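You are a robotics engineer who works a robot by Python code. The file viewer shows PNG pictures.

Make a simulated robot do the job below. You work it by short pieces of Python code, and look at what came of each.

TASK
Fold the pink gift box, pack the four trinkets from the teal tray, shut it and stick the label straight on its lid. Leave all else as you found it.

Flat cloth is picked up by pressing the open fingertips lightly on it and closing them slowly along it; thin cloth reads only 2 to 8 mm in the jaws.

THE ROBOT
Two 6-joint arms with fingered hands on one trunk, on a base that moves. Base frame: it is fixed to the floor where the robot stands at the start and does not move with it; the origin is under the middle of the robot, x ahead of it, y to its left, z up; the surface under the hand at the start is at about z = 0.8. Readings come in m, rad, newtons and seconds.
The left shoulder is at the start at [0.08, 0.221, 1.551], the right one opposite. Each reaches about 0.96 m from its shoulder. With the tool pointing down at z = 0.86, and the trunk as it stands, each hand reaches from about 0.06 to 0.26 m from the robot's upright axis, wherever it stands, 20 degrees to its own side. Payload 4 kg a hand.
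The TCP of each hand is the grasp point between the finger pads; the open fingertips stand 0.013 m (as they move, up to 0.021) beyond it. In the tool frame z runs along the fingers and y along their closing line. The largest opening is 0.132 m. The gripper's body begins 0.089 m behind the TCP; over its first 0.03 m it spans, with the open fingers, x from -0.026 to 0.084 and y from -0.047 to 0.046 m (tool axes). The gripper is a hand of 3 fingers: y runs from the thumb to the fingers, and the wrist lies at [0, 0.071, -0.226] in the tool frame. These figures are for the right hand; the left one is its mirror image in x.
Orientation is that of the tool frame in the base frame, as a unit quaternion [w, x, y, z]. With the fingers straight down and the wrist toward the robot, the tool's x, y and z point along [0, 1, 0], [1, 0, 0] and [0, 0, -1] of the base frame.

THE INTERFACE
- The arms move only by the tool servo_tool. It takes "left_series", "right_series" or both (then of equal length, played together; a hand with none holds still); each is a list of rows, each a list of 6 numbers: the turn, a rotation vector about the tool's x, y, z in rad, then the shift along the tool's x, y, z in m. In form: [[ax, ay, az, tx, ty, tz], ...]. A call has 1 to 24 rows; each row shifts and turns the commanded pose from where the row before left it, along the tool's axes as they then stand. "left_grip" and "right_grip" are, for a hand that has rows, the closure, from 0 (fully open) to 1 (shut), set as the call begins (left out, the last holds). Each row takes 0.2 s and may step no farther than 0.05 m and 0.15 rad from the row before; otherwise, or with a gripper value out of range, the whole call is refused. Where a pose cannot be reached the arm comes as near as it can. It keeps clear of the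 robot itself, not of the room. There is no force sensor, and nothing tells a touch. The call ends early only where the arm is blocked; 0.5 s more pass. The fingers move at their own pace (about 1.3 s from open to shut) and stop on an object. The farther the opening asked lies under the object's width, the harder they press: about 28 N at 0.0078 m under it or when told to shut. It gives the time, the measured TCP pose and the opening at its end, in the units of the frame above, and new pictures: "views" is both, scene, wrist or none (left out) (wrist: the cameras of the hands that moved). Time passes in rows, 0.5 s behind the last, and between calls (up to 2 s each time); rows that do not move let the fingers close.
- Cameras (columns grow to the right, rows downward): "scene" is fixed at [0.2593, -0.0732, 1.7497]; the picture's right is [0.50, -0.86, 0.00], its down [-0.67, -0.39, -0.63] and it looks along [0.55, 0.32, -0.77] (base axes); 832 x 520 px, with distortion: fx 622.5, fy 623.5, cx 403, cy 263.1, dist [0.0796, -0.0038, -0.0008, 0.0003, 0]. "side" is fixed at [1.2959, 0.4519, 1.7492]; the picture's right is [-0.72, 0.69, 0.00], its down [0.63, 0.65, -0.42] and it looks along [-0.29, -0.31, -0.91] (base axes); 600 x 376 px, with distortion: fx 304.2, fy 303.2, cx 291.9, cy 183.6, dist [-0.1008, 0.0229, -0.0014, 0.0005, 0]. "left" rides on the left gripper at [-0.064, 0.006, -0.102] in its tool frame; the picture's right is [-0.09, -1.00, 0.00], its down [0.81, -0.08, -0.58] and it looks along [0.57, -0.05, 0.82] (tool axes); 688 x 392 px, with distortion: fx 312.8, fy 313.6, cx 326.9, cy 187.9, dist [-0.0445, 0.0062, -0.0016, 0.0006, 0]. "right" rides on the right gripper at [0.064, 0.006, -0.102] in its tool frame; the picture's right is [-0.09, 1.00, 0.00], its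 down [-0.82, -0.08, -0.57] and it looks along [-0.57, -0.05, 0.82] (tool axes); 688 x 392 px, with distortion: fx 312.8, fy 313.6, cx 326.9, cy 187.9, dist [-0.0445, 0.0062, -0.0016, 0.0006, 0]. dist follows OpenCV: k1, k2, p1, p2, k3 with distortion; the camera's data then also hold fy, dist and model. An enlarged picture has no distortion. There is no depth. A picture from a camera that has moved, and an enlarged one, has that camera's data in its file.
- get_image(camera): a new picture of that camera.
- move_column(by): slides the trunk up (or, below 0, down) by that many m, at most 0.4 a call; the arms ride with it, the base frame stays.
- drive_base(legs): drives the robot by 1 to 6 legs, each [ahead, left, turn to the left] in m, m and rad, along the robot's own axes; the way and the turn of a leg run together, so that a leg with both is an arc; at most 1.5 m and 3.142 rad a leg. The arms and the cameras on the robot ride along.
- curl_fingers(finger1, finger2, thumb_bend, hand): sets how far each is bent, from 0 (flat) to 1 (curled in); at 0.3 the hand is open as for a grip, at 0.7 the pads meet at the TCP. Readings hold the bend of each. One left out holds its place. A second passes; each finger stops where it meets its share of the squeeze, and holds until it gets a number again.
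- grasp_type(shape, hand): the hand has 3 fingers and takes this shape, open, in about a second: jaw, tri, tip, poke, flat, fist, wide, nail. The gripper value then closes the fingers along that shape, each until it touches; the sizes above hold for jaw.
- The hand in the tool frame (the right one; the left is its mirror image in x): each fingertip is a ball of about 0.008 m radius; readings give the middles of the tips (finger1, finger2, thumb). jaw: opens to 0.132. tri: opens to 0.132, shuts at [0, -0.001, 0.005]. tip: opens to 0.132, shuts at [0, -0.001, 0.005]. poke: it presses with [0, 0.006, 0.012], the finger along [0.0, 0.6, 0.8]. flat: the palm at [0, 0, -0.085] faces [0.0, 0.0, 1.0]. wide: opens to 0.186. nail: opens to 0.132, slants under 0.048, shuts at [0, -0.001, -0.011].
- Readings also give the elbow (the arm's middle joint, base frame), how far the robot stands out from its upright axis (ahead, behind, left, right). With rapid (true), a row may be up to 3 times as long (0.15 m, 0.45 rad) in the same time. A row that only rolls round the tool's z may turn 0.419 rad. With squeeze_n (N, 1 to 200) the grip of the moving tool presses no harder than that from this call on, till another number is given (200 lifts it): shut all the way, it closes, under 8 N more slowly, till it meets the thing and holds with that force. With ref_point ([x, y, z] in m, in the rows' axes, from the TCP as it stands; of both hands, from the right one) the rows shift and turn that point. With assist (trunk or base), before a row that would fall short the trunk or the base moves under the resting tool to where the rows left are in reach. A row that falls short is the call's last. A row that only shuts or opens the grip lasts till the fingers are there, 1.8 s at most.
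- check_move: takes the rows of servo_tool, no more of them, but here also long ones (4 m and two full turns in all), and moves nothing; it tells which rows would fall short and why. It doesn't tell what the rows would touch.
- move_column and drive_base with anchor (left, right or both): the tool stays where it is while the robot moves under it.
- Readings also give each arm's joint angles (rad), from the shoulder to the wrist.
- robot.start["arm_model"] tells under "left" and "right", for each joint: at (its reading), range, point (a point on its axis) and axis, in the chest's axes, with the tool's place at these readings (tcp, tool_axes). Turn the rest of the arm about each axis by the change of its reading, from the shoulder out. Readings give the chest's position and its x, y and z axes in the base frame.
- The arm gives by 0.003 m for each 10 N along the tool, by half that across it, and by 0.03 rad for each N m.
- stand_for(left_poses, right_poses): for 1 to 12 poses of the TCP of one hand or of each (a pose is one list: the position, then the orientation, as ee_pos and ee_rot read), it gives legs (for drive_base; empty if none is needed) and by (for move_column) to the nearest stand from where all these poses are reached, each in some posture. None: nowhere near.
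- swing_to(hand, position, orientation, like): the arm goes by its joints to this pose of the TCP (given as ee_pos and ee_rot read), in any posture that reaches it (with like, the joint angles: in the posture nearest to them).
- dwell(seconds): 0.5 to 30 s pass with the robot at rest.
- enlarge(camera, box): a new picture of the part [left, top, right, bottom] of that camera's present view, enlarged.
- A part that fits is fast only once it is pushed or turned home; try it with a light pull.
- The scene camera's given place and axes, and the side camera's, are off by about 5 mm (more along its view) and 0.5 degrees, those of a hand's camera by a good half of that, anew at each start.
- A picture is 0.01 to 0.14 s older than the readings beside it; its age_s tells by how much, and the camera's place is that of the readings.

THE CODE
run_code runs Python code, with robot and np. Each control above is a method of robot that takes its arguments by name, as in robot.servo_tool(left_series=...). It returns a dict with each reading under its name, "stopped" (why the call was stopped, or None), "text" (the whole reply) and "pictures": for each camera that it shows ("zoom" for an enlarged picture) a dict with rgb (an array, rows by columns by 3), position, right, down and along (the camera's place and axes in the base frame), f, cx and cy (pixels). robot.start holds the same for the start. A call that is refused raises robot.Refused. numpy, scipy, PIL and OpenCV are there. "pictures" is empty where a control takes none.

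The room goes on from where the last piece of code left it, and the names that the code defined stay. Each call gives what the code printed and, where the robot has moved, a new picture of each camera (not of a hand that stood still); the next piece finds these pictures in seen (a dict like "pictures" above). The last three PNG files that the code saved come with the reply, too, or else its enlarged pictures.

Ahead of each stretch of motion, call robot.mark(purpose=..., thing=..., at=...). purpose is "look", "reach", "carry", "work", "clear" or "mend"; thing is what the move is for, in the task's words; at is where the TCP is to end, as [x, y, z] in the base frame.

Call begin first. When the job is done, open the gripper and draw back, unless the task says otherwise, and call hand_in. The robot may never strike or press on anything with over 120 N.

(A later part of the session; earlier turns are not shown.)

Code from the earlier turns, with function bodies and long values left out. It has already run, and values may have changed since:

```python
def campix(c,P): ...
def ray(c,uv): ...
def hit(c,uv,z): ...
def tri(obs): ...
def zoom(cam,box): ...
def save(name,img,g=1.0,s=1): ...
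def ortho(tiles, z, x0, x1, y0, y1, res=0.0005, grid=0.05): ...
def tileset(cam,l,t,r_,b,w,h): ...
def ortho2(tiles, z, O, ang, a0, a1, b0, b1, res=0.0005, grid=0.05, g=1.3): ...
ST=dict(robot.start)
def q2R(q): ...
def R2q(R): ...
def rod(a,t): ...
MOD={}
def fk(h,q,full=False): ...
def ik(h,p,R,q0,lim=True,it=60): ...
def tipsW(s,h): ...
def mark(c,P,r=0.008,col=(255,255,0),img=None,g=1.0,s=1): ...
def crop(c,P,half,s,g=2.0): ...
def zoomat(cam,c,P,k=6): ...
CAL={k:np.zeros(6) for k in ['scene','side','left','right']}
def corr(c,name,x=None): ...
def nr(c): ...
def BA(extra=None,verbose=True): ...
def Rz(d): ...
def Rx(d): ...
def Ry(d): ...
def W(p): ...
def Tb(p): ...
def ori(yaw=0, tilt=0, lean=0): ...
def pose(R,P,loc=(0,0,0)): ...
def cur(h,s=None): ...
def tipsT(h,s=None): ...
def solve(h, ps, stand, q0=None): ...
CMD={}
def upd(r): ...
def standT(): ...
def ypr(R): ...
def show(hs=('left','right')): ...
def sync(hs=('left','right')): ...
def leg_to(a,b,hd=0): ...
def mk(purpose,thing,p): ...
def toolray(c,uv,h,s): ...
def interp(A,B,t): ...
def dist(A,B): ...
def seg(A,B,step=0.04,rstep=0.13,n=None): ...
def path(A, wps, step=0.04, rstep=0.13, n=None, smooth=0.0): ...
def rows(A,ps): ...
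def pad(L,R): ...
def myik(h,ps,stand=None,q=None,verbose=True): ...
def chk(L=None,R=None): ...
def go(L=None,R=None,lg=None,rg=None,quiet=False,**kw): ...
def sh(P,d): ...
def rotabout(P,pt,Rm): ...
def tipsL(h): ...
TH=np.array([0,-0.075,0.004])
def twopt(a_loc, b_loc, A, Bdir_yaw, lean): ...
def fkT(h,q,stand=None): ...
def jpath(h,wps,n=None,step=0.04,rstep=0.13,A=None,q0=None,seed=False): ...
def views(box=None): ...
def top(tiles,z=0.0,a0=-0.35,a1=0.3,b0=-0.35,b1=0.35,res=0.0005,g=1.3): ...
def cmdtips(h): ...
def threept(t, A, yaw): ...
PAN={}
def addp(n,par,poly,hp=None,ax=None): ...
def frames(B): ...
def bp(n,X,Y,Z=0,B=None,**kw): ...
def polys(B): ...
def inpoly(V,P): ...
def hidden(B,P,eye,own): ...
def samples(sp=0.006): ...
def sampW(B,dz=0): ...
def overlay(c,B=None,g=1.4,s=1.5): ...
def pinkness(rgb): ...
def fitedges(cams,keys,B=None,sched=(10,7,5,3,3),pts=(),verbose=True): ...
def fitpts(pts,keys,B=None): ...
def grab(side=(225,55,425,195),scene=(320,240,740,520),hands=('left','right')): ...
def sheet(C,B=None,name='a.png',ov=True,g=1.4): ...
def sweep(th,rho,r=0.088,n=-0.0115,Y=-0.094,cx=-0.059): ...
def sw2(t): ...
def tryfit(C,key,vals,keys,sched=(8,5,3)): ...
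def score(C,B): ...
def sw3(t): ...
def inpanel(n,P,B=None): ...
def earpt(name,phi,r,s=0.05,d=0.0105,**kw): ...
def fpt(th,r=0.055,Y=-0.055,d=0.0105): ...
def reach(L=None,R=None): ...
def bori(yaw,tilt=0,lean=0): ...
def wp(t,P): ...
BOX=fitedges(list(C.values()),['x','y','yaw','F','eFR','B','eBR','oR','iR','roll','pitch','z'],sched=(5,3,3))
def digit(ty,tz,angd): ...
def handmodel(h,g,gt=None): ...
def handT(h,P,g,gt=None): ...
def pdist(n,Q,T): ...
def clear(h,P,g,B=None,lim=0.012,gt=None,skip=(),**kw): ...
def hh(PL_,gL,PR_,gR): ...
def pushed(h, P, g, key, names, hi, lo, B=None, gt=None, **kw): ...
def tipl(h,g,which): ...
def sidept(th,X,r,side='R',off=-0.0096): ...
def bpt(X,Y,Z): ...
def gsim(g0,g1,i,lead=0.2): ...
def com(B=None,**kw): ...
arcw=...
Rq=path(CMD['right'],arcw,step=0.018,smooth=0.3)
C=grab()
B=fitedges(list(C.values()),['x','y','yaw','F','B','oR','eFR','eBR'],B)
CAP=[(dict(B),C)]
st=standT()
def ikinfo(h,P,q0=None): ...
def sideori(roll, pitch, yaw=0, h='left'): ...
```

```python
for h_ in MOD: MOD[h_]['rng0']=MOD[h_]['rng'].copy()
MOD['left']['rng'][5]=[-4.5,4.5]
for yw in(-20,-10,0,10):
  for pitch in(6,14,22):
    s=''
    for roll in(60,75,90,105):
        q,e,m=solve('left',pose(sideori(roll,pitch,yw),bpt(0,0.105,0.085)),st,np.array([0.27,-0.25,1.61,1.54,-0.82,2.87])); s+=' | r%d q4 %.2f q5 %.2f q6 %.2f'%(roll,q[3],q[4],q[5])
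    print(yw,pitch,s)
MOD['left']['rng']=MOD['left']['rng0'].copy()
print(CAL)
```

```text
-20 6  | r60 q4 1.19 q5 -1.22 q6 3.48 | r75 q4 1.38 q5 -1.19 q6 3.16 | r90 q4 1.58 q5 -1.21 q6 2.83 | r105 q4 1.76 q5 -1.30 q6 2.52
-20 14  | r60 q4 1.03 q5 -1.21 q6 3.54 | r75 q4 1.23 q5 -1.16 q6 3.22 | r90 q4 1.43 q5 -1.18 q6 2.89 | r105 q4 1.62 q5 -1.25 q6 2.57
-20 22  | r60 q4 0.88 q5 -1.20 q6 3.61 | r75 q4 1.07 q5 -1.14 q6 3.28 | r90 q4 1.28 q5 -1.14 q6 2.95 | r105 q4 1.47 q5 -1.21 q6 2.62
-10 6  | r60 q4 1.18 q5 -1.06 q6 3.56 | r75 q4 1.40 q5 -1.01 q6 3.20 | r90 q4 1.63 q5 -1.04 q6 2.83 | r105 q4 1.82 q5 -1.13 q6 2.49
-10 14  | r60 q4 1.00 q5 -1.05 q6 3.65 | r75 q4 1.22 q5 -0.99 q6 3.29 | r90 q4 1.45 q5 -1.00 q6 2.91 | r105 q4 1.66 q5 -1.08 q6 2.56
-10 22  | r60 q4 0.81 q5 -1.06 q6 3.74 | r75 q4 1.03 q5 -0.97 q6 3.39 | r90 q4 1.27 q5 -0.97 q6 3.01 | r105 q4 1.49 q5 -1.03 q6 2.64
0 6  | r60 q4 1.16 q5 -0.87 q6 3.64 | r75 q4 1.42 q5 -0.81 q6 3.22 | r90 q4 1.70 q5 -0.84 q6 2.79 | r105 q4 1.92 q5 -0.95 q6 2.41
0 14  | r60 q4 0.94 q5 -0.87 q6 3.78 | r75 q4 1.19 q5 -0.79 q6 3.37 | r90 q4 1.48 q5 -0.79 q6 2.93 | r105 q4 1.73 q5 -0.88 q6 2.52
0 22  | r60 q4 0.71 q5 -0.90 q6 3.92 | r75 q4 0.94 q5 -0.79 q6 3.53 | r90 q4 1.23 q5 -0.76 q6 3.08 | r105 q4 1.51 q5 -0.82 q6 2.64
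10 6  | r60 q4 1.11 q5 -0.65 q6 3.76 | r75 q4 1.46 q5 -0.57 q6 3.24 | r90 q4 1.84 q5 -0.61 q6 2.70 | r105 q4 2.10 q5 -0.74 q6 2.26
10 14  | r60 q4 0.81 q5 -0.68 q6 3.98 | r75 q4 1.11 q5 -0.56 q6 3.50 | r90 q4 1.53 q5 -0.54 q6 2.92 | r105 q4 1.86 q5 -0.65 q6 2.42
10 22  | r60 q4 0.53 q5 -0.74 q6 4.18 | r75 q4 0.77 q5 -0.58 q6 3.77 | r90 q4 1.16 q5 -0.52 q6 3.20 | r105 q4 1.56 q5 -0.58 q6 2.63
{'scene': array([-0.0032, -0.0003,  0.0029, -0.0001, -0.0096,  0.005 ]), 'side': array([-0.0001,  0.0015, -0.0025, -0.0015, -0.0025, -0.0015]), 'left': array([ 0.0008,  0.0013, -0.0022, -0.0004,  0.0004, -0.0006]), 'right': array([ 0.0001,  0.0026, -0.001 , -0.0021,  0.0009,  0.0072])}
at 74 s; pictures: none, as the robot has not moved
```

```python
MOD['left']['rng'][5]=[-4.5,4.5]
for da,db,dz,hd in((0,0,0,0),(0,0,-0.1,0),(0,0,-0.16,0),(0,0,0.07,0),(0.08,0,0,0),(0.08,0,-0.1,0),(-0.08,0,0,0),(0.04,-0.12,0,18),(0.04,-0.12,-0.08,18),(0.04,0.1,0,0)):
    s2=(st[0]+da,st[1]+db,st[2]+dz,hd); s=''
    for roll,pitch,yw in((72,14,0),(82,14,0),(82,8,0),(82,14,-15)):
        q,e,m=solve('left',pose(sideori(roll,pitch,yw),bpt(0,0.105,0.085)),s2,np.array([0.27,-0.25,1.61,1.54,-0.82,2.87])); s+=' | q3 %.2f q5 %.2f q6 %.2f'%(q[2],q[4],q[5])+('!' if e>1e-3 else '')
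    print((da,db,dz,hd),s)
    print('      R',[('%.2f'%solve('right',pose(bori(90,tl),bpt(0,Y,z)),s2)[2]) for tl,Y,z in((85,-0.15,0.11),(45,-0.12,0.07),(0,-0.115,0.05),(-15,-0.115,0.05))])
MOD['left']['rng']=MOD['left']['rng0'].copy()
print(ST['trunk travel left (down, up)'],ST['stands out'])
```

```text
(0, 0, 0, 0)  | q3 1.72 q5 -0.80 q6 3.46 | q3 1.69 q5 -0.78 q6 3.16 | q3 1.61 q5 -0.81 q6 3.05 | q3 1.55 q5 -1.08 q6 3.09
      R ['0.22', '0.25', '0.25', '0.23']
(0, 0, -0.1, 0)  | q3 2.03 q5 -0.95 q6 3.78 | q3 2.01 q5 -0.89 q6 3.53 | q3 1.94 q5 -0.87 q6 3.44 | q3 1.87 q5 -1.17 q6 3.40
      R ['0.00', '0.00', '0.05', '0.07']
(0, 0, -0.16, 0)  | q3 2.19 q5 -1.07 q6 3.94 | q3 2.17 q5 -0.98 q6 3.72 | q3 2.11 q5 -0.93 q6 3.64 | q3 2.02 q5 -1.24 q6 3.57
      R ['0.00', '0.00', '0.00', '0.00']
(0, 0, 0.07, 0)  | q3 1.46 q5 -0.73 q6 3.18 | q3 1.42 q5 -0.75 q6 2.87 | q3 1.31 q5 -0.81 q6 2.76 | q3 1.27 q5 -1.04 q6 2.84
      R ['0.42', '0.46', '0.41', '0.35']
(0.08, 0, 0, 0)  | q3 1.86 q5 -0.87 q6 3.34 | q3 1.83 q5 -0.87 q6 3.06 | q3 1.74 q5 -0.91 q6 2.98 | q3 1.73 q5 -1.16 q6 3.04
      R ['0.08', '0.18', '0.16', '0.12']
(0.08, 0, -0.1, 0)  | q3 2.18 q5 -0.99 q6 3.65 | q3 2.15 q5 -0.95 q6 3.39 | q3 2.08 q5 -0.95 q6 3.32 | q3 2.04 q5 -1.24 q6 3.33
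      R ['0.00', '0.00', '0.00', '0.00']
(-0.08, 0, 0, 0)  | q3 1.53 q5 -0.76 q6 3.51 | q3 1.50 q5 -0.73 q6 3.20 | q3 1.41 q5 -0.75 q6 3.08 | q3 1.32 q5 -1.02 q6 3.08
      R ['0.36', '0.40', '0.38', '0.35']
(0.04, -0.12, 0, 18)  | q3 1.55 q5 -1.07 q6 3.33 | q3 1.52 q5 -1.06 q6 3.09 | q3 1.43 q5 -1.08 q6 3.04 | q3 1.34 q5 -1.30 q6 3.01
      R ['0.16', '0.19', '0.04', '0.00']
(0.04, -0.12, -0.08, 18)  | q3 1.81 q5 -1.17 q6 3.57 | q3 1.78 q5 -1.13 q6 3.35 | q3 1.71 q5 -1.12 q6 3.30 | q3 1.61 q5 -1.36 q6 3.25
      R ['0.00', '0.00', '0.00', '0.00']
(0.04, 0.1, 0, 0)  | q3 1.81 q5 -0.45 q6 3.76 | q3 1.78 q5 -0.40 q6 3.30 | q3 1.70 q5 -0.42 q6 3.01 | q3 1.68 q5 -0.78 q6 3.17
      R ['0.10', '0.20', '0.33', '0.33']
[-0.663, 0.177] [0.598, 0.29, 0.307, 0.37]
at 74 s; pictures: none, as the robot has not moved
```

```python
print(tipsL('left'),tipsL('right'))
def gj(gw): return 1-(1-gw)*0.186/0.132
GL=gj(0.46); tL=tipsL('left'); LF=(tL[0]+tL[1])/2
S_,N_=handmodel('right',0.48); tR=np.array([tipl('right',0.48,k) for k in('f1','f2','th')])
HR=threept(tR,bpt(-0.008,0.0,0.0085),BOX['yaw']+90)
wR=[pose(bori(65,80),bpt(-0.048,-0.145,0.054),TH),pose(bori(65,80),bpt(-0.072,-0.172,0.048),TH),pose(bori(66,76),bpt(-0.102,-0.178,0.07),TH),pose(bori(72,58),bpt(-0.088,-0.13,0.165)),pose(bori(84,28),bpt(-0.035,-0.06,0.115)),sh(HR,(0,0,0.035)),sh(HR,(0,0,0.006)),sh(HR,(0,0,-0.007))]
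R1=path(CMD['right'],wR[:2],step=0.026)
R2=path(R1[-1],wR[2:7],step=0.036,rstep=0.14,smooth=0.6)+[wR[7]]
n1=len(R1); n2=len(R2)
wL=[sh(CMD['left'],(0,0,0.014)),pose(bori(82,-22),bpt(0.025,0.15,0.018),LF),pose(sideori(180,28,2),bpt(0.06,0.21,0.018),LF)]
L2=[CMD['left']]+path(CMD['left'],wL,step=0.02,rstep=0.12,n=n2-1,smooth=0.3)
print(n1,n2)
for i,P in enumerate(R1): print('R1',i,clear('right',P,0,lim=0.01))
for i,(P,Q) in enumerate(zip(R2,L2)):
    g=gsim(0,0.48,i); print(i,np.round(inpanel('base',P[0]),3),clear('right',P,g,lim=0.012),'|',clear('left',Q,GL,lim=0.012),hh(Q,GL,P,g))
myik('right',R1+R2); myik('left',L2)
print(reach([CMD['left']]*n1+L2,R1+R2))
```

```text
[[-0.0126  0.0585  0.0047]
 [ 0.012   0.0582  0.0046]
 [-0.0004 -0.0603  0.0043]] [[ 0.0123  0.0749  0.0049]
 [-0.0118  0.0742  0.0048]
 [-0.0007 -0.0741  0.0037]]
4 13
R1 0 {'eFR': 'thdist -7.9', 'oR': 'thmid -0.0', 'sR': 'thmid -2.5', 'iR': 'thprox -11.8'}
R1 1 {'eFR': 'thtip 5.5', 'oR': 'thdist -9.5', 'sR': 'thmid -8.4', 'iR': 'thmid -6.4'}
R1 2 {'oR': 'thtip -5.0', 'sR': 'thdist 0.6', 'iR': 'thdist 3.9'}
R1 3 {'oR': 'thtip 9.1'}
0 [-0.091 -0.163  0.142] {} | {'base': 'thtip -6.5', 'table': 'thtip -4.0'} thprox/thtip 153
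1 [-0.093 -0.151  0.152] {} | {'base': 'f2tip 6.8', 'table': 'f2tip 9.3'} palm/f2tip 143
2 [-0.089 -0.136  0.16 ] {} | {'base': 'f2tip 7.8', 'oL': 'f2tip 9.7', 'table': 'f2tip 10.3'} palm/f2tip 148
3 [-0.081 -0.12   0.158] {} | {'base': 'f1tip 8.5', 'oL': 'f2tip 8.3', 'table': 'f2tip 10.8'} thprox/f2tip 141
4 [-0.068 -0.104  0.146] {} | {'oL': 'f2tip 8.9', 'table': 'f2tip 11.4'} thprox/f2tip 125
5 [-0.055 -0.087  0.134] {'eFR': 'thtip 10.1'} | {'oL': 'f2tip 9.5'} thprox/f2tip 113
6 [-0.042 -0.07   0.122] {} | {'oL': 'f2tip 8.5', 'table': 'f2tip 11.0'} thmid/f2tip 104
7 [-0.032 -0.059  0.107] {} | {'oL': 'f2tip 7.6', 'table': 'f2tip 10.1'} thtip/f2tip 92
8 [-0.024 -0.053  0.089] {} | {'oL': 'f2tip 7.2', 'table': 'f2tip 9.7'} thtip/f2tip 93
9 [-0.017 -0.048  0.07 ] {} | {'oL': 'f2tip 7.1', 'sL': 'f2tip 8.8', 'table': 'f2tip 9.6'} thtip/f2prox 98
10 [-0.01  -0.044  0.049] {} | {'oL': 'f2tip 7.5', 'sL': 'f2tip 7.5', 'iL': 'f2tip 8.5', 'table': 'f2tip 10.0'} thtip/f2prox 100
11 [-0.008 -0.042  0.019] {'base': 'f1tip 6.5', 'table': 'f1tip 9.0'} | {'oL': 'f2tip 10.1', 'sL': 'f2tip 8.5', 'iL': 'f2tip 8.5', 'table': 'f2tip 11.0'} thtip/f2prox 122
12 [-0.008 -0.042  0.006] {'base': 'f1tip -6.5', 'table': 'f1tip -4.0'} | {'sL': 'f2tip 11.9', 'iL': 'f1tip 10.0'} thtip/wrist 126
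right 17 rows; ik err 0.0093 margin,row,joint (np.float64(0.0), 6, 4) max dq 0.15 q end [-0.53  0.27  1.35 -0.68 -1.75 -1.42]
left 13 rows; ik err 0.0000 margin,row,joint (np.float64(0.23), 12, 4) max dq 0.10 q end [ 0.5   0.12  1.19  1.73 -1.78  1.35]
right hand would fall short: row 8 (row 8: joint 5 at its end (1 is at the shoulder); short by 0.018 m and 0.14 rad; the last pose is in reach with the trunk moved by -0.05 m; with assist the robot lo
at 74 s; pictures: scene, side
```

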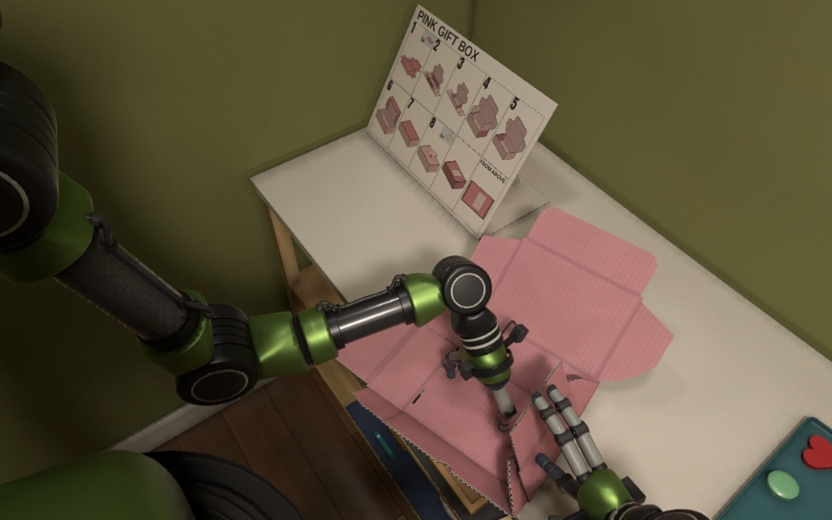

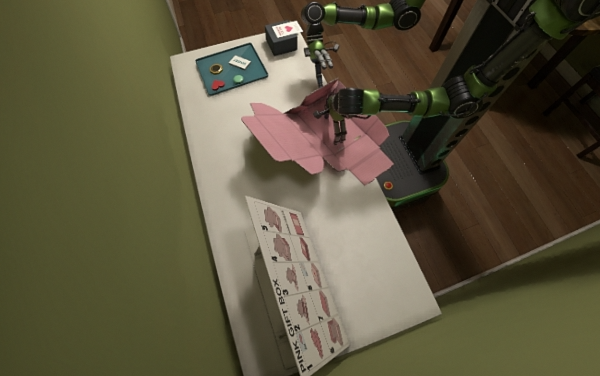

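```python
wR[2]=pose(bori(62,76,-4),bpt(-0.103,-0.178,0.07),TH); wR[3]=pose(bori(70,58,-16),bpt(-0.085,-0.125,0.16)); wR[4]=pose(bori(84,28,-14),bpt(-0.03,-0.058,0.11)); wR[5]=rotabout(sh(HR,(0,0,0.03)),HR[0]+[0,0,0.03],Rz(BOX['yaw'])@Ry(-3)@Rz(-BOX['yaw']))
R2=path(R1[-1],wR[2:7],step=0.036,rstep=0.14,smooth=0.6)+[wR[7]]; n2=len(R2)
L2=[CMD['left']]+path(CMD['left'],wL,step=0.02,rstep=0.12,n=n2-1,smooth=0.3)
bad=[]
for i,(P,Q) in enumerate(zip(R2,L2)):
    g=gsim(0,0.48,i); print(i,np.round(inpanel('base',P[0]),3),clear('right',P,g,lim=0.012),hh(Q,GL,P,g))
myik('right',R1+R2)
print(reach([CMD['left']]*n1+L2,R1+R2))
```

```text
0 [-0.093 -0.161  0.14 ] {} thprox/thtip 152
1 [-0.096 -0.151  0.149] {} palm/f2tip 146
2 [-0.09  -0.137  0.155] {} palm/f2tip 152
3 [-0.082 -0.122  0.156] {} thprox/f2tip 147
4 [-0.068 -0.105  0.145] {} thprox/f2tip 129
5 [-0.054 -0.087  0.132] {'eFR': 'thdist 11.2'} thprox/f2tip 115
6 [-0.039 -0.069  0.118] {} thmid/f2tip 103
7 [-0.028 -0.057  0.103] {} thtip/f2tip 90
8 [-0.022 -0.052  0.085] {} thtip/f2tip 91
9 [-0.016 -0.048  0.067] {} thtip/f2prox 101
10 [-0.01  -0.044  0.048] {} thtip/f2prox 102
11 [-0.008 -0.042  0.019] {'base': 'f1tip 6.5', 'table': 'f1tip 9.0'} thtip/f2prox 122
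12 [-0.008 -0.042  0.006] {'base': 'f1tip -6.5', 'table': 'f1tip -4.0'} thtip/wrist 126
right 17 rows; ik err 0.0000 margin,row,joint (np.float64(0.17), 4, 4) max dq 0.21 q end [-0.53  0.27  1.35 -0.68 -1.75 -1.42]
every row is in reach
at 74 s; pictures: scene, side
```

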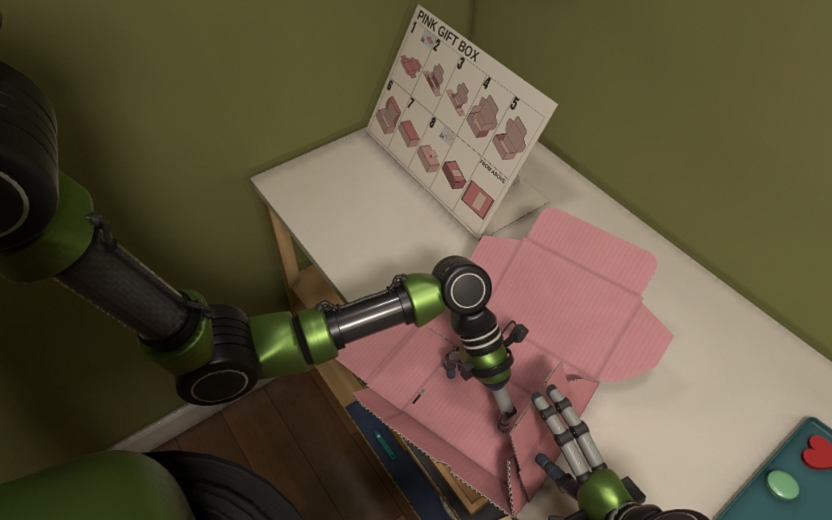

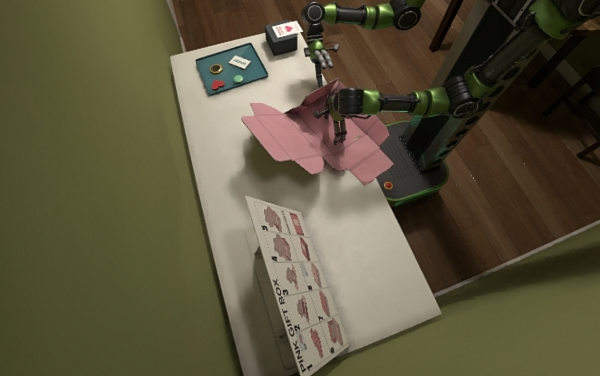

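```python
mk('clear','right side wall of the pink gift box',R1[-1][0])
go(R=R1,quiet=True)
C=grab(); B=fitedges(list(C.values()),['x','y','yaw','F','B','oR','eFR','eBR'],BOX); sheet(C,B); CAP.append((dict(B),C)); show(('right',))
```

```text
NOTE ["right joints allow a turn about the tool's z of: [0.175, -1.222]"]
{'x': -0.1004, 'y': 0.0002, 'yaw': 17.7, 'F': 45.8, 'B': 36.8, 'oR': 52.5, 'eFR': 77.8, 'eBR': 77.6} n [771, 632, 230, 470] med 0.75
right [-0.1165 -0.176   0.1245] yaw,tilt,lean [82.9 80.  -0. ] gap 0.1314  err(mm) [-1.2  1.3  1.4] rot [-0.  -0.   0.2]
   tips [[-0.1265, -0.1567, 0.1974], [-0.1026, -0.1599, 0.1967], [-0.1169, -0.1853, 0.0509]] q [ 0.407  0.086  1.587  0.691 -1.826 -1.723]
t 75.4 stand [-0.603 -0.002  0.608  0.565] stopped None
at 75 s; pictures: scene, right, side, a.png
```

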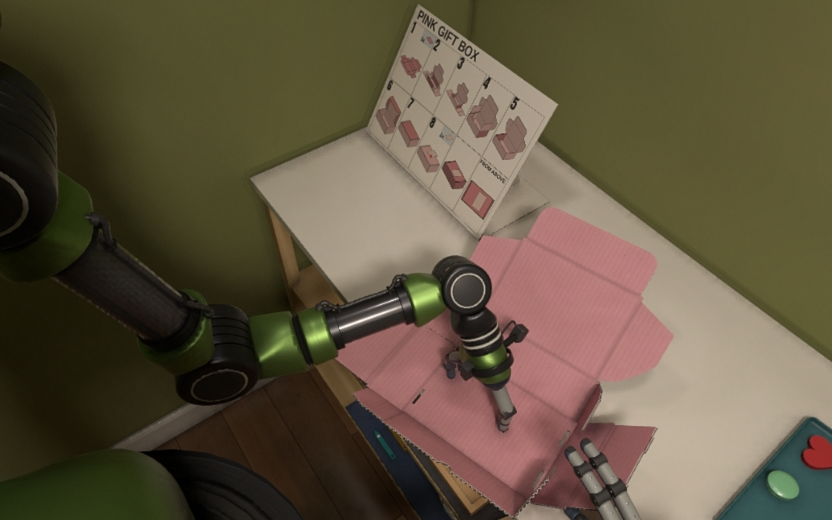

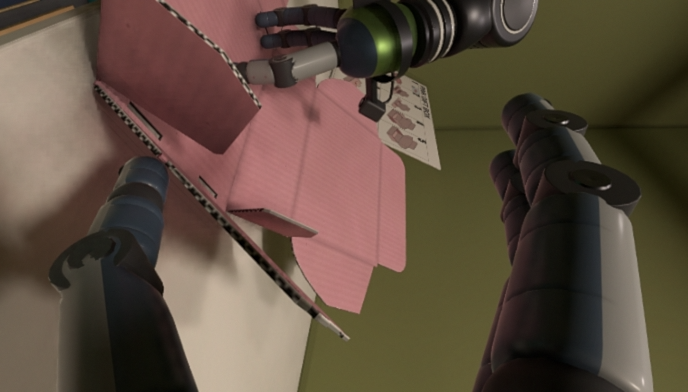

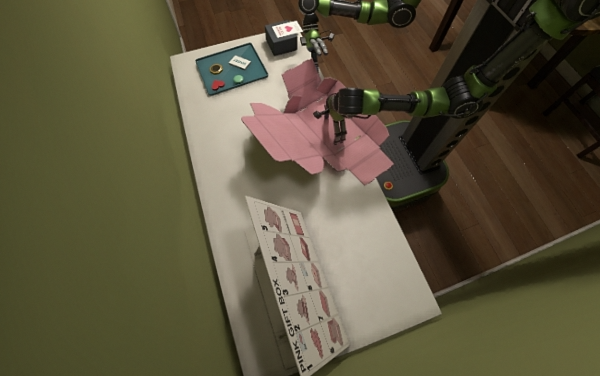

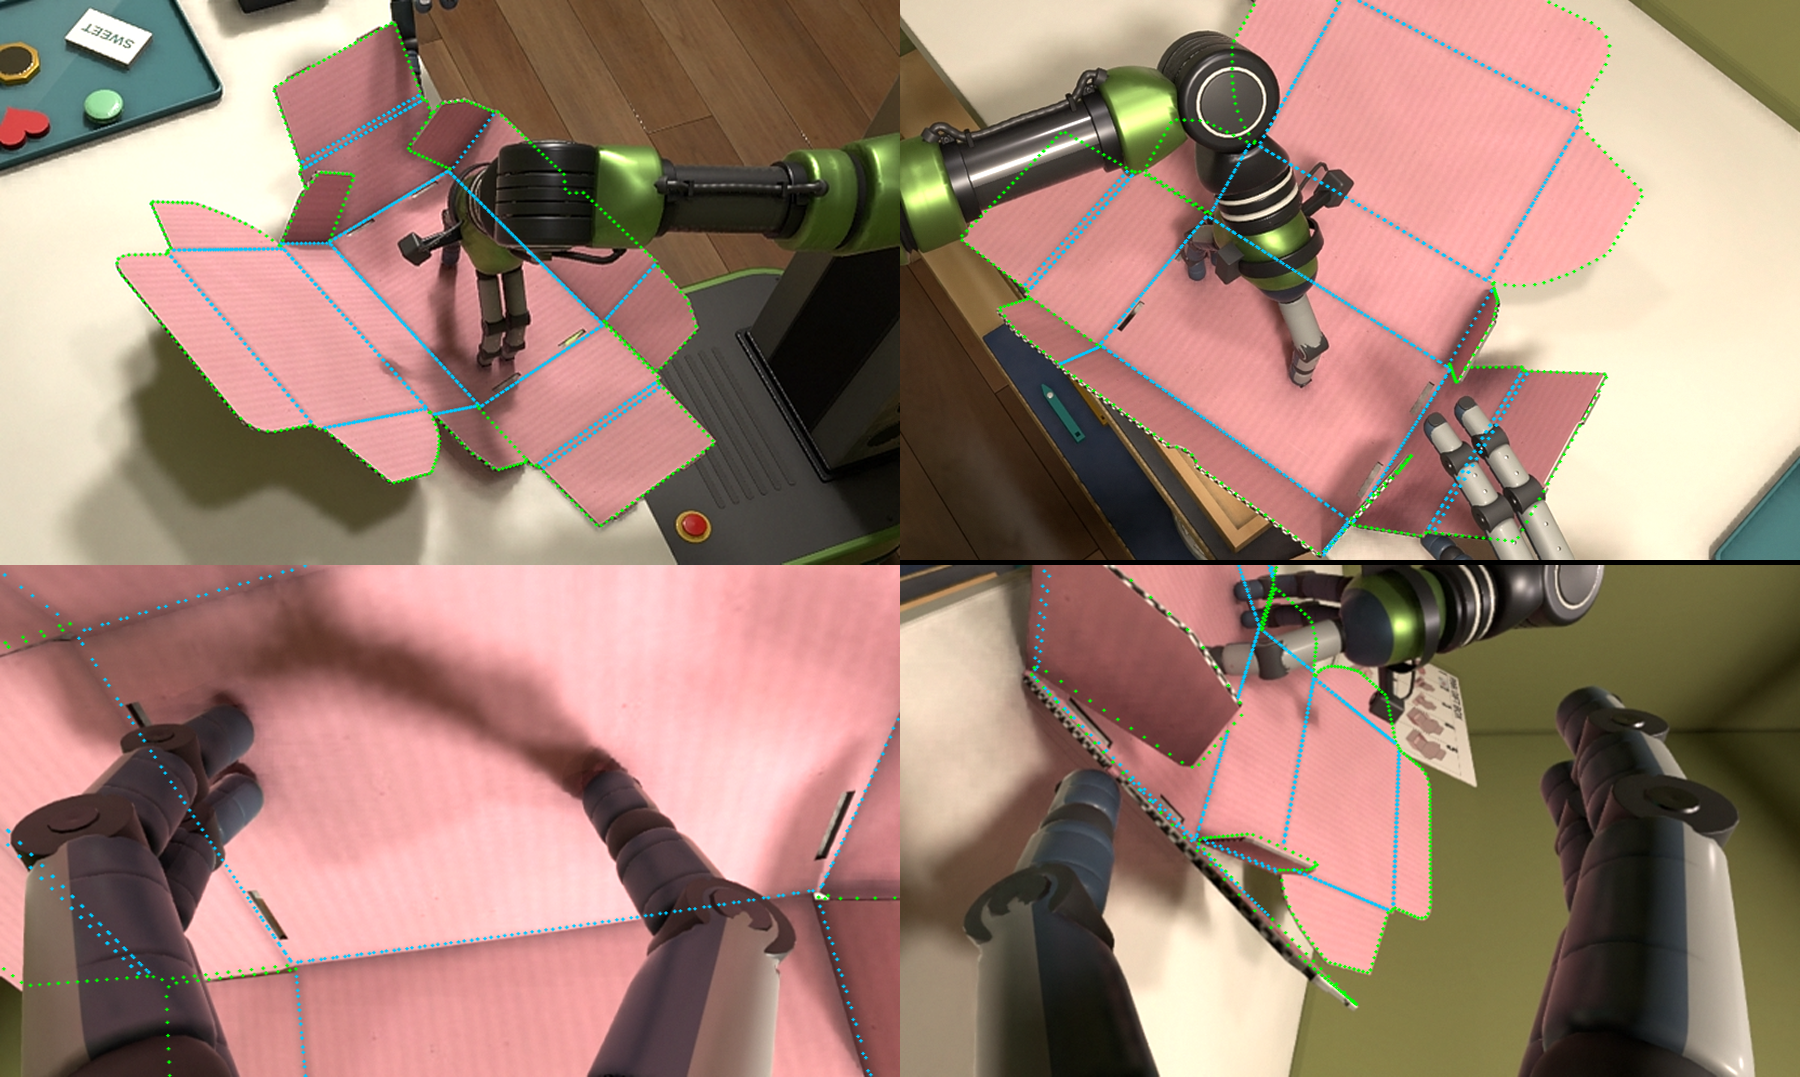

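```python
BOX.update(B)
wR[2]=pose(bori(62,76,-4),bpt(-0.106,-0.178,0.064),TH)
R2=path(CMD['right'],wR[2:7],step=0.036,rstep=0.14,smooth=0.45)+[wR[7]]; n2=len(R2)
L2=[CMD['left']]+path(CMD['left'],wL,step=0.02,rstep=0.12,n=n2-1,smooth=0.3)
prev=CMD['right']
for i,P in enumerate(R2[:8]):
    for t in(0.5,1): 
        c=clear('right',interp(prev,P,t),gsim(0,0.48,i),lim=0.008)
        if c: print(i,t,c)
    prev=P
txt=reach(L2,R2); print(txt)
if 'every row' in txt:
    mk('reach','base of the pink gift box',R2[-1][0])
    go(L2,R2,rg=0.48)
    C=grab(); B=fitedges(list(C.values()),['x','y','yaw','F','B','oR','eFR','eBR'],BOX); sheet(C,B); CAP.append((dict(B),C))
```

```text
0 0.5 {'sR': 'thtip 5.6', 'iR': 'thtip 2.5'}
every row is in reach
NOTE ["left joints allow a turn about the tool's z of: [0.349, -1.396]", "right joints allow a turn about the tool's z of: [0.349, -1.571]"]
left [-0.098   0.1955  0.0722] yaw,tilt,lean [109.8 -62.2  -0.2] gap 0.1006  err(mm) [ 1.4 -0.3 -0. ] rot [-0.1 -0.3  0.1]
   tips [[-0.0943, 0.2206, 0.0182], [-0.1165, 0.2128, 0.0183], [-0.0881, 0.166, 0.1225]] q [ 0.499  0.106  1.211  1.738 -1.78   1.347]
right [-0.094  -0.039   0.0129] yaw,tilt,lean [108.    0.5  -0.3] gap 0.0685  err(mm) [1.  4.3 6.4] rot [-0.1 -0.4  0.3]
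   tips [[-0.1188, -0.002, 0.0074], [-0.0952, 0.0044, 0.0083], [-0.0799, -0.0802, 0.0092]] q [-0.539  0.255  1.384 -0.686 -1.768 -1.433]
t 79.3 stand [-0.605  0.001  0.609  0.451] stopped None
{'x': -0.1007, 'y': 0.0006, 'yaw': 17.7, 'F': 45.7, 'B': 36.7, 'oR': 51.4, 'eFR': 77.5, 'eBR': 77.5} n [752, 617, 461, 131] med 0.7
at 79 s; pictures: scene, right, left, side, a.png
```

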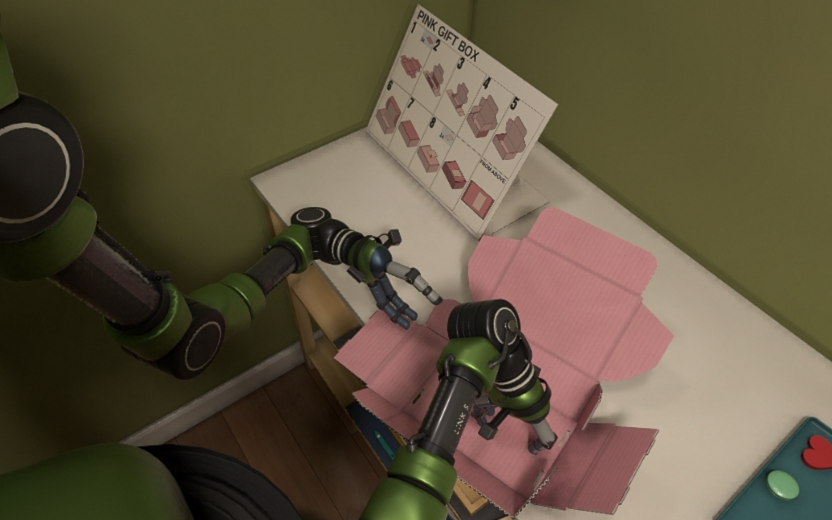

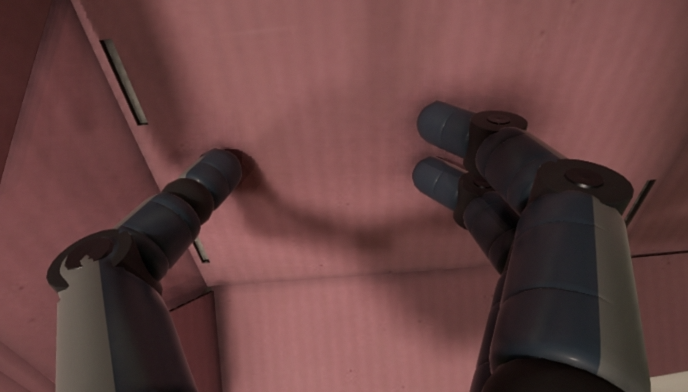

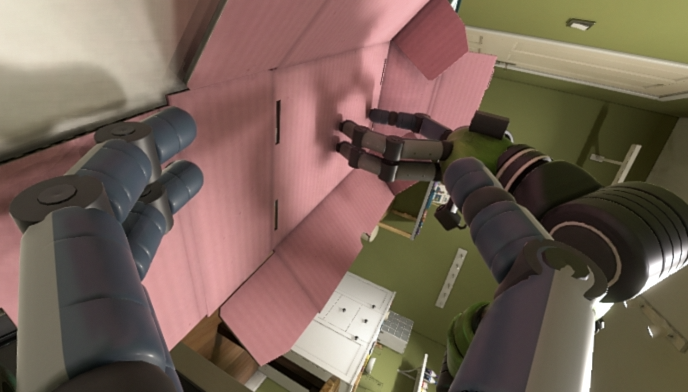

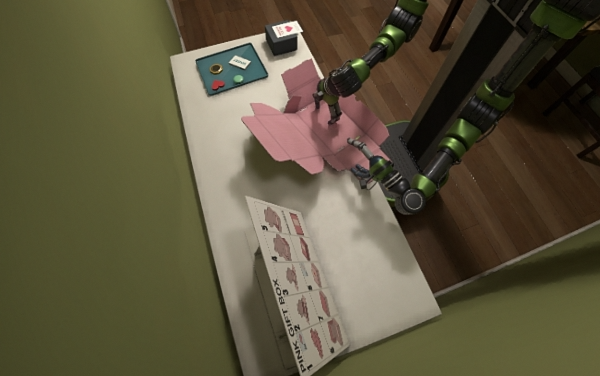

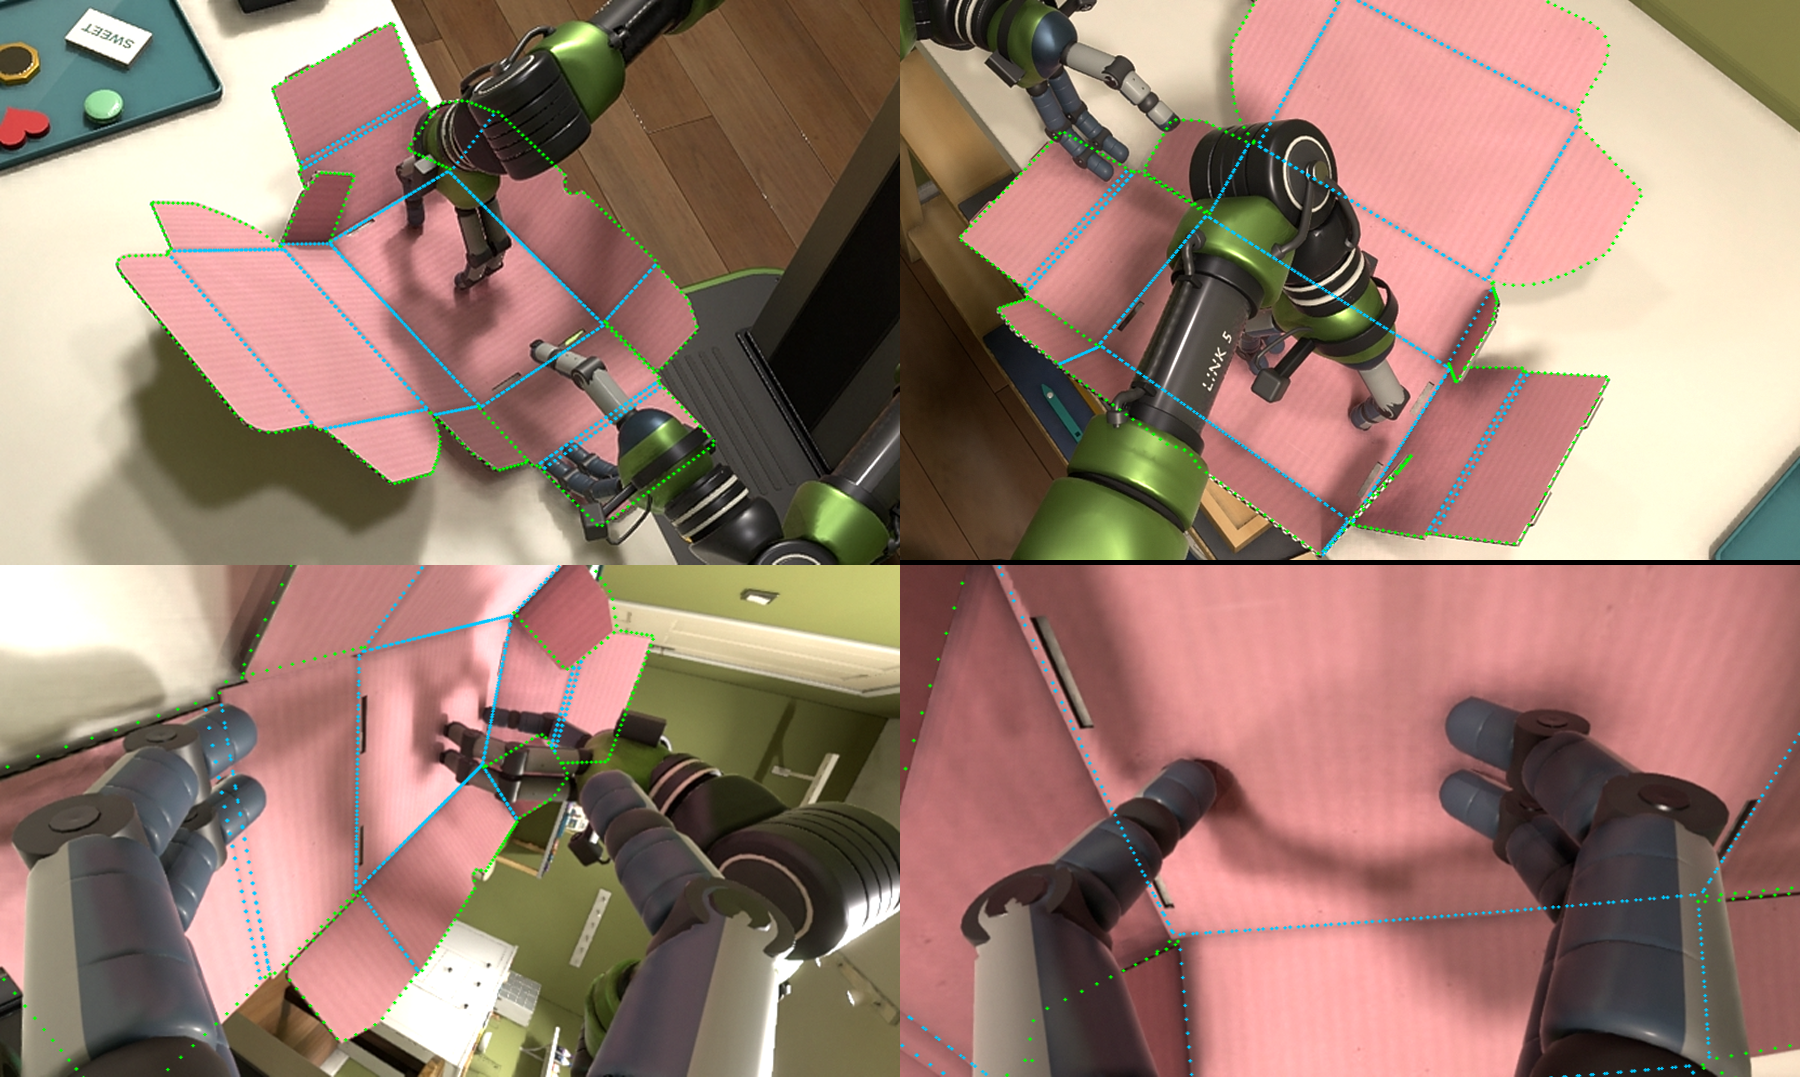

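```python
BOX.update(B)
def simpush(h,ps,g,key,names,a0,B=None,sub=3,start=None,rest=0.5,verbose=True,lim=0.008,other=None,skip=()):
    B=dict(B or BOX); a=a0; amax=a0/rest if rest else a0; prev=start or CMD[h]
    for i,P in enumerate(ps):
        gi=g(i) if callable(g) else g
        for t in np.arange(1,sub+1)/sub:
            Q,r,N=handT(h,interp(prev,P,t),gi)
            def gap(a):
                B[key]=a; T=frames(B); best=(9,)
                for n in names:
                    d,q=pdist(n,Q,T); d=d-r; j=d.argmin()
                    if d[j]<best[0]: best=(d[j],n,str(N[j]),np.round(q[j],3).tolist())
                return best
            while gap(a)[0]>0.0005 and a>amax*rest: a-=0.5
            k=0
            while gap(a)[0]<0 and k<120: a+=0.5; k+=1
            amax=max(amax,a)
        gp=gap(a); prev=P
        if verbose: print(i,'%s=%.0f'%(key,a),'%.0fmm'%(gp[0]*1000),gp[1:],clear(h,P,gi,B,lim=lim,skip=tuple(names)+tuple(skip)),(hh(P,gi,*other) if h=='left' else hh(*other,P,gi)) if other else '')
    return a
f1L,f2L=tL[0],tL[1]
def ept(n,e,r,l,off=-0.0096,**kw):
    sx=1 if n[1]=='B' else -1; sy=1 if n[2]=='L' else -1
    return bp(n,sx*(0.0765+r),sy*(0.1145+l),off,**{n:e},**kw)
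RB=sideori(185,20,4)
w=[pose(sideori(182,24,3),bpt(0.10,0.212,0.015),f2L),pose(RB,ept('eBL',0,0.044,0.09,-0.015),f2L),pose(RB,ept('eBL',0,0.044,0.066,-0.014),f2L)]
LB0=path(CMD['left'],w,step=0.022,smooth=0.3)
w=[pose(RB,ept('eBL',e,r,l),f2L) for e,r,l in((15,0.042,0.056),(40,0.038,0.052),(65,0.034,0.052),(90,0.031,0.053))]+[pose(RB,ept('eBL',e,r,l),f1L) for e,r,l in((115,0.048,0.042),(140,0.047,0.045),(165,0.046,0.046))]
LB1=path(LB0[-1],w,step=0.02)
simpush('left',LB0+LB1,GL,'eBL',['eBL'],0,other=(cur('right'),0.48))
myik('left',LB0+LB1); print(reach(L=LB0+LB1))
```

```text
0 eBL=0 14mm ('eBL', 'f1tip', [0.099, 0.21, 0.006]) {} thtip/wrist 136
1 eBL=0 15mm ('eBL', 'f2tip', [0.094, 0.211, 0.008]) {} thtip/wrist 147
2 eBL=0 13mm ('eBL', 'f2tip', [0.109, 0.209, -0.005]) {} thtip/wrist 158
3 eBL=0 9mm ('eBL', 'f2tip', [0.12, 0.198, -0.014]) {} thtip/wrist 159
4 eBL=0 0mm ('eBL', 'f2dist', [0.123, 0.191, -0.009]) {} thtip/wrist 148
5 eBL=16 0mm ('eBL', 'f2dist', [0.122, 0.19, -0.01]) {} thtip/wrist 129
6 eBL=32 0mm ('eBL', 'f2tip', [0.116, 0.166, -0.009]) {} thtip/wrist 110
7 eBL=54 0mm ('eBL', 'f2tip', [0.112, 0.165, -0.009]) {} thtip/wrist 92
8 eBL=74 0mm ('eBL', 'f2tip', [0.109, 0.165, -0.009]) {} thtip/wrist 74
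9 eBL=94 0mm ('eBL', 'f2tip', [0.107, 0.167, -0.009]) {} thtip/wrist 59
10 eBL=118 0mm ('eBL', 'f1tip', [0.124, 0.157, -0.009]) {} thtip/wrist 50
11 eBL=142 0mm ('eBL', 'f1tip', [0.123, 0.16, -0.009]) {} thtip/wrist 48
12 eBL=165 0mm ('eBL', 'f1tip', [0.122, 0.161, -0.009]) {} thtip/wrist 55
left 13 rows; ik err 0.0000 margin,row,joint (np.float64(0.14), 3, 4) max dq 0.18 q end [ 0.19  0.18  1.09  1.94 -1.56  1.16]
every row is in reach
at 79 s; pictures: scene, side
```

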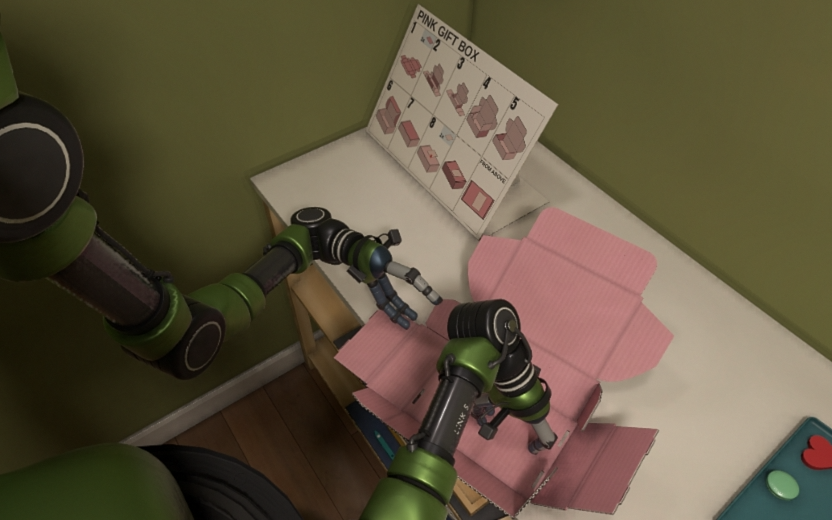

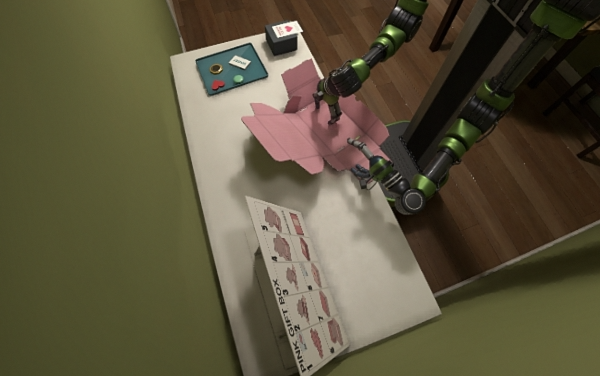

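```python
mk('work','back left ear of the pink gift box',LB1[-1][0])
go(L=LB0+LB1)
B=dict(BOX); B.update(eBL=158,B=33)
C=grab(); B=fitedges(list(C.values()),['x','y','yaw','F','B','eBL','lid'],B); sheet(C,B)
print(inpanel('B',tipsT('left'),B),inpanel('eBL',tipsT('left'),B))
```

```text
NOTE ["left joints allow a turn about the tool's z of: [1.222, -1.571]"]
left [-0.0372  0.0809  0.0971] yaw,tilt,lean [109.7 -70.1  -4.8] gap 0.1006  err(mm) [-0.1  1.2 -1.9] rot [-0.2 -0.1 -0.4]
   tips [[-0.0267, 0.1002, 0.0417], [-0.0486, 0.0921, 0.0395], [-0.0338, 0.0568, 0.151]] q [ 0.194  0.168  1.105  1.941 -1.569  1.162]
t 83.5 stand [-0.605  0.     0.609  0.451] stopped None
{'x': -0.1007, 'y': 0.0009, 'yaw': 17.6, 'F': 46.0, 'B': 31.8, 'eBL': 165.6, 'lid': -1.0} n [753, 600, 360, 151] med 0.69
[[0.1191 0.0722 0.0221]
 [0.0981 0.0711 0.0327]
 [0.1598 0.033  0.1256]] [[ 0.1191  0.1612 -0.0124]
 [ 0.0981  0.1648 -0.0223]
 [ 0.1598  0.2248 -0.1028]]
at 84 s; pictures: scene, left, side, a.png
```

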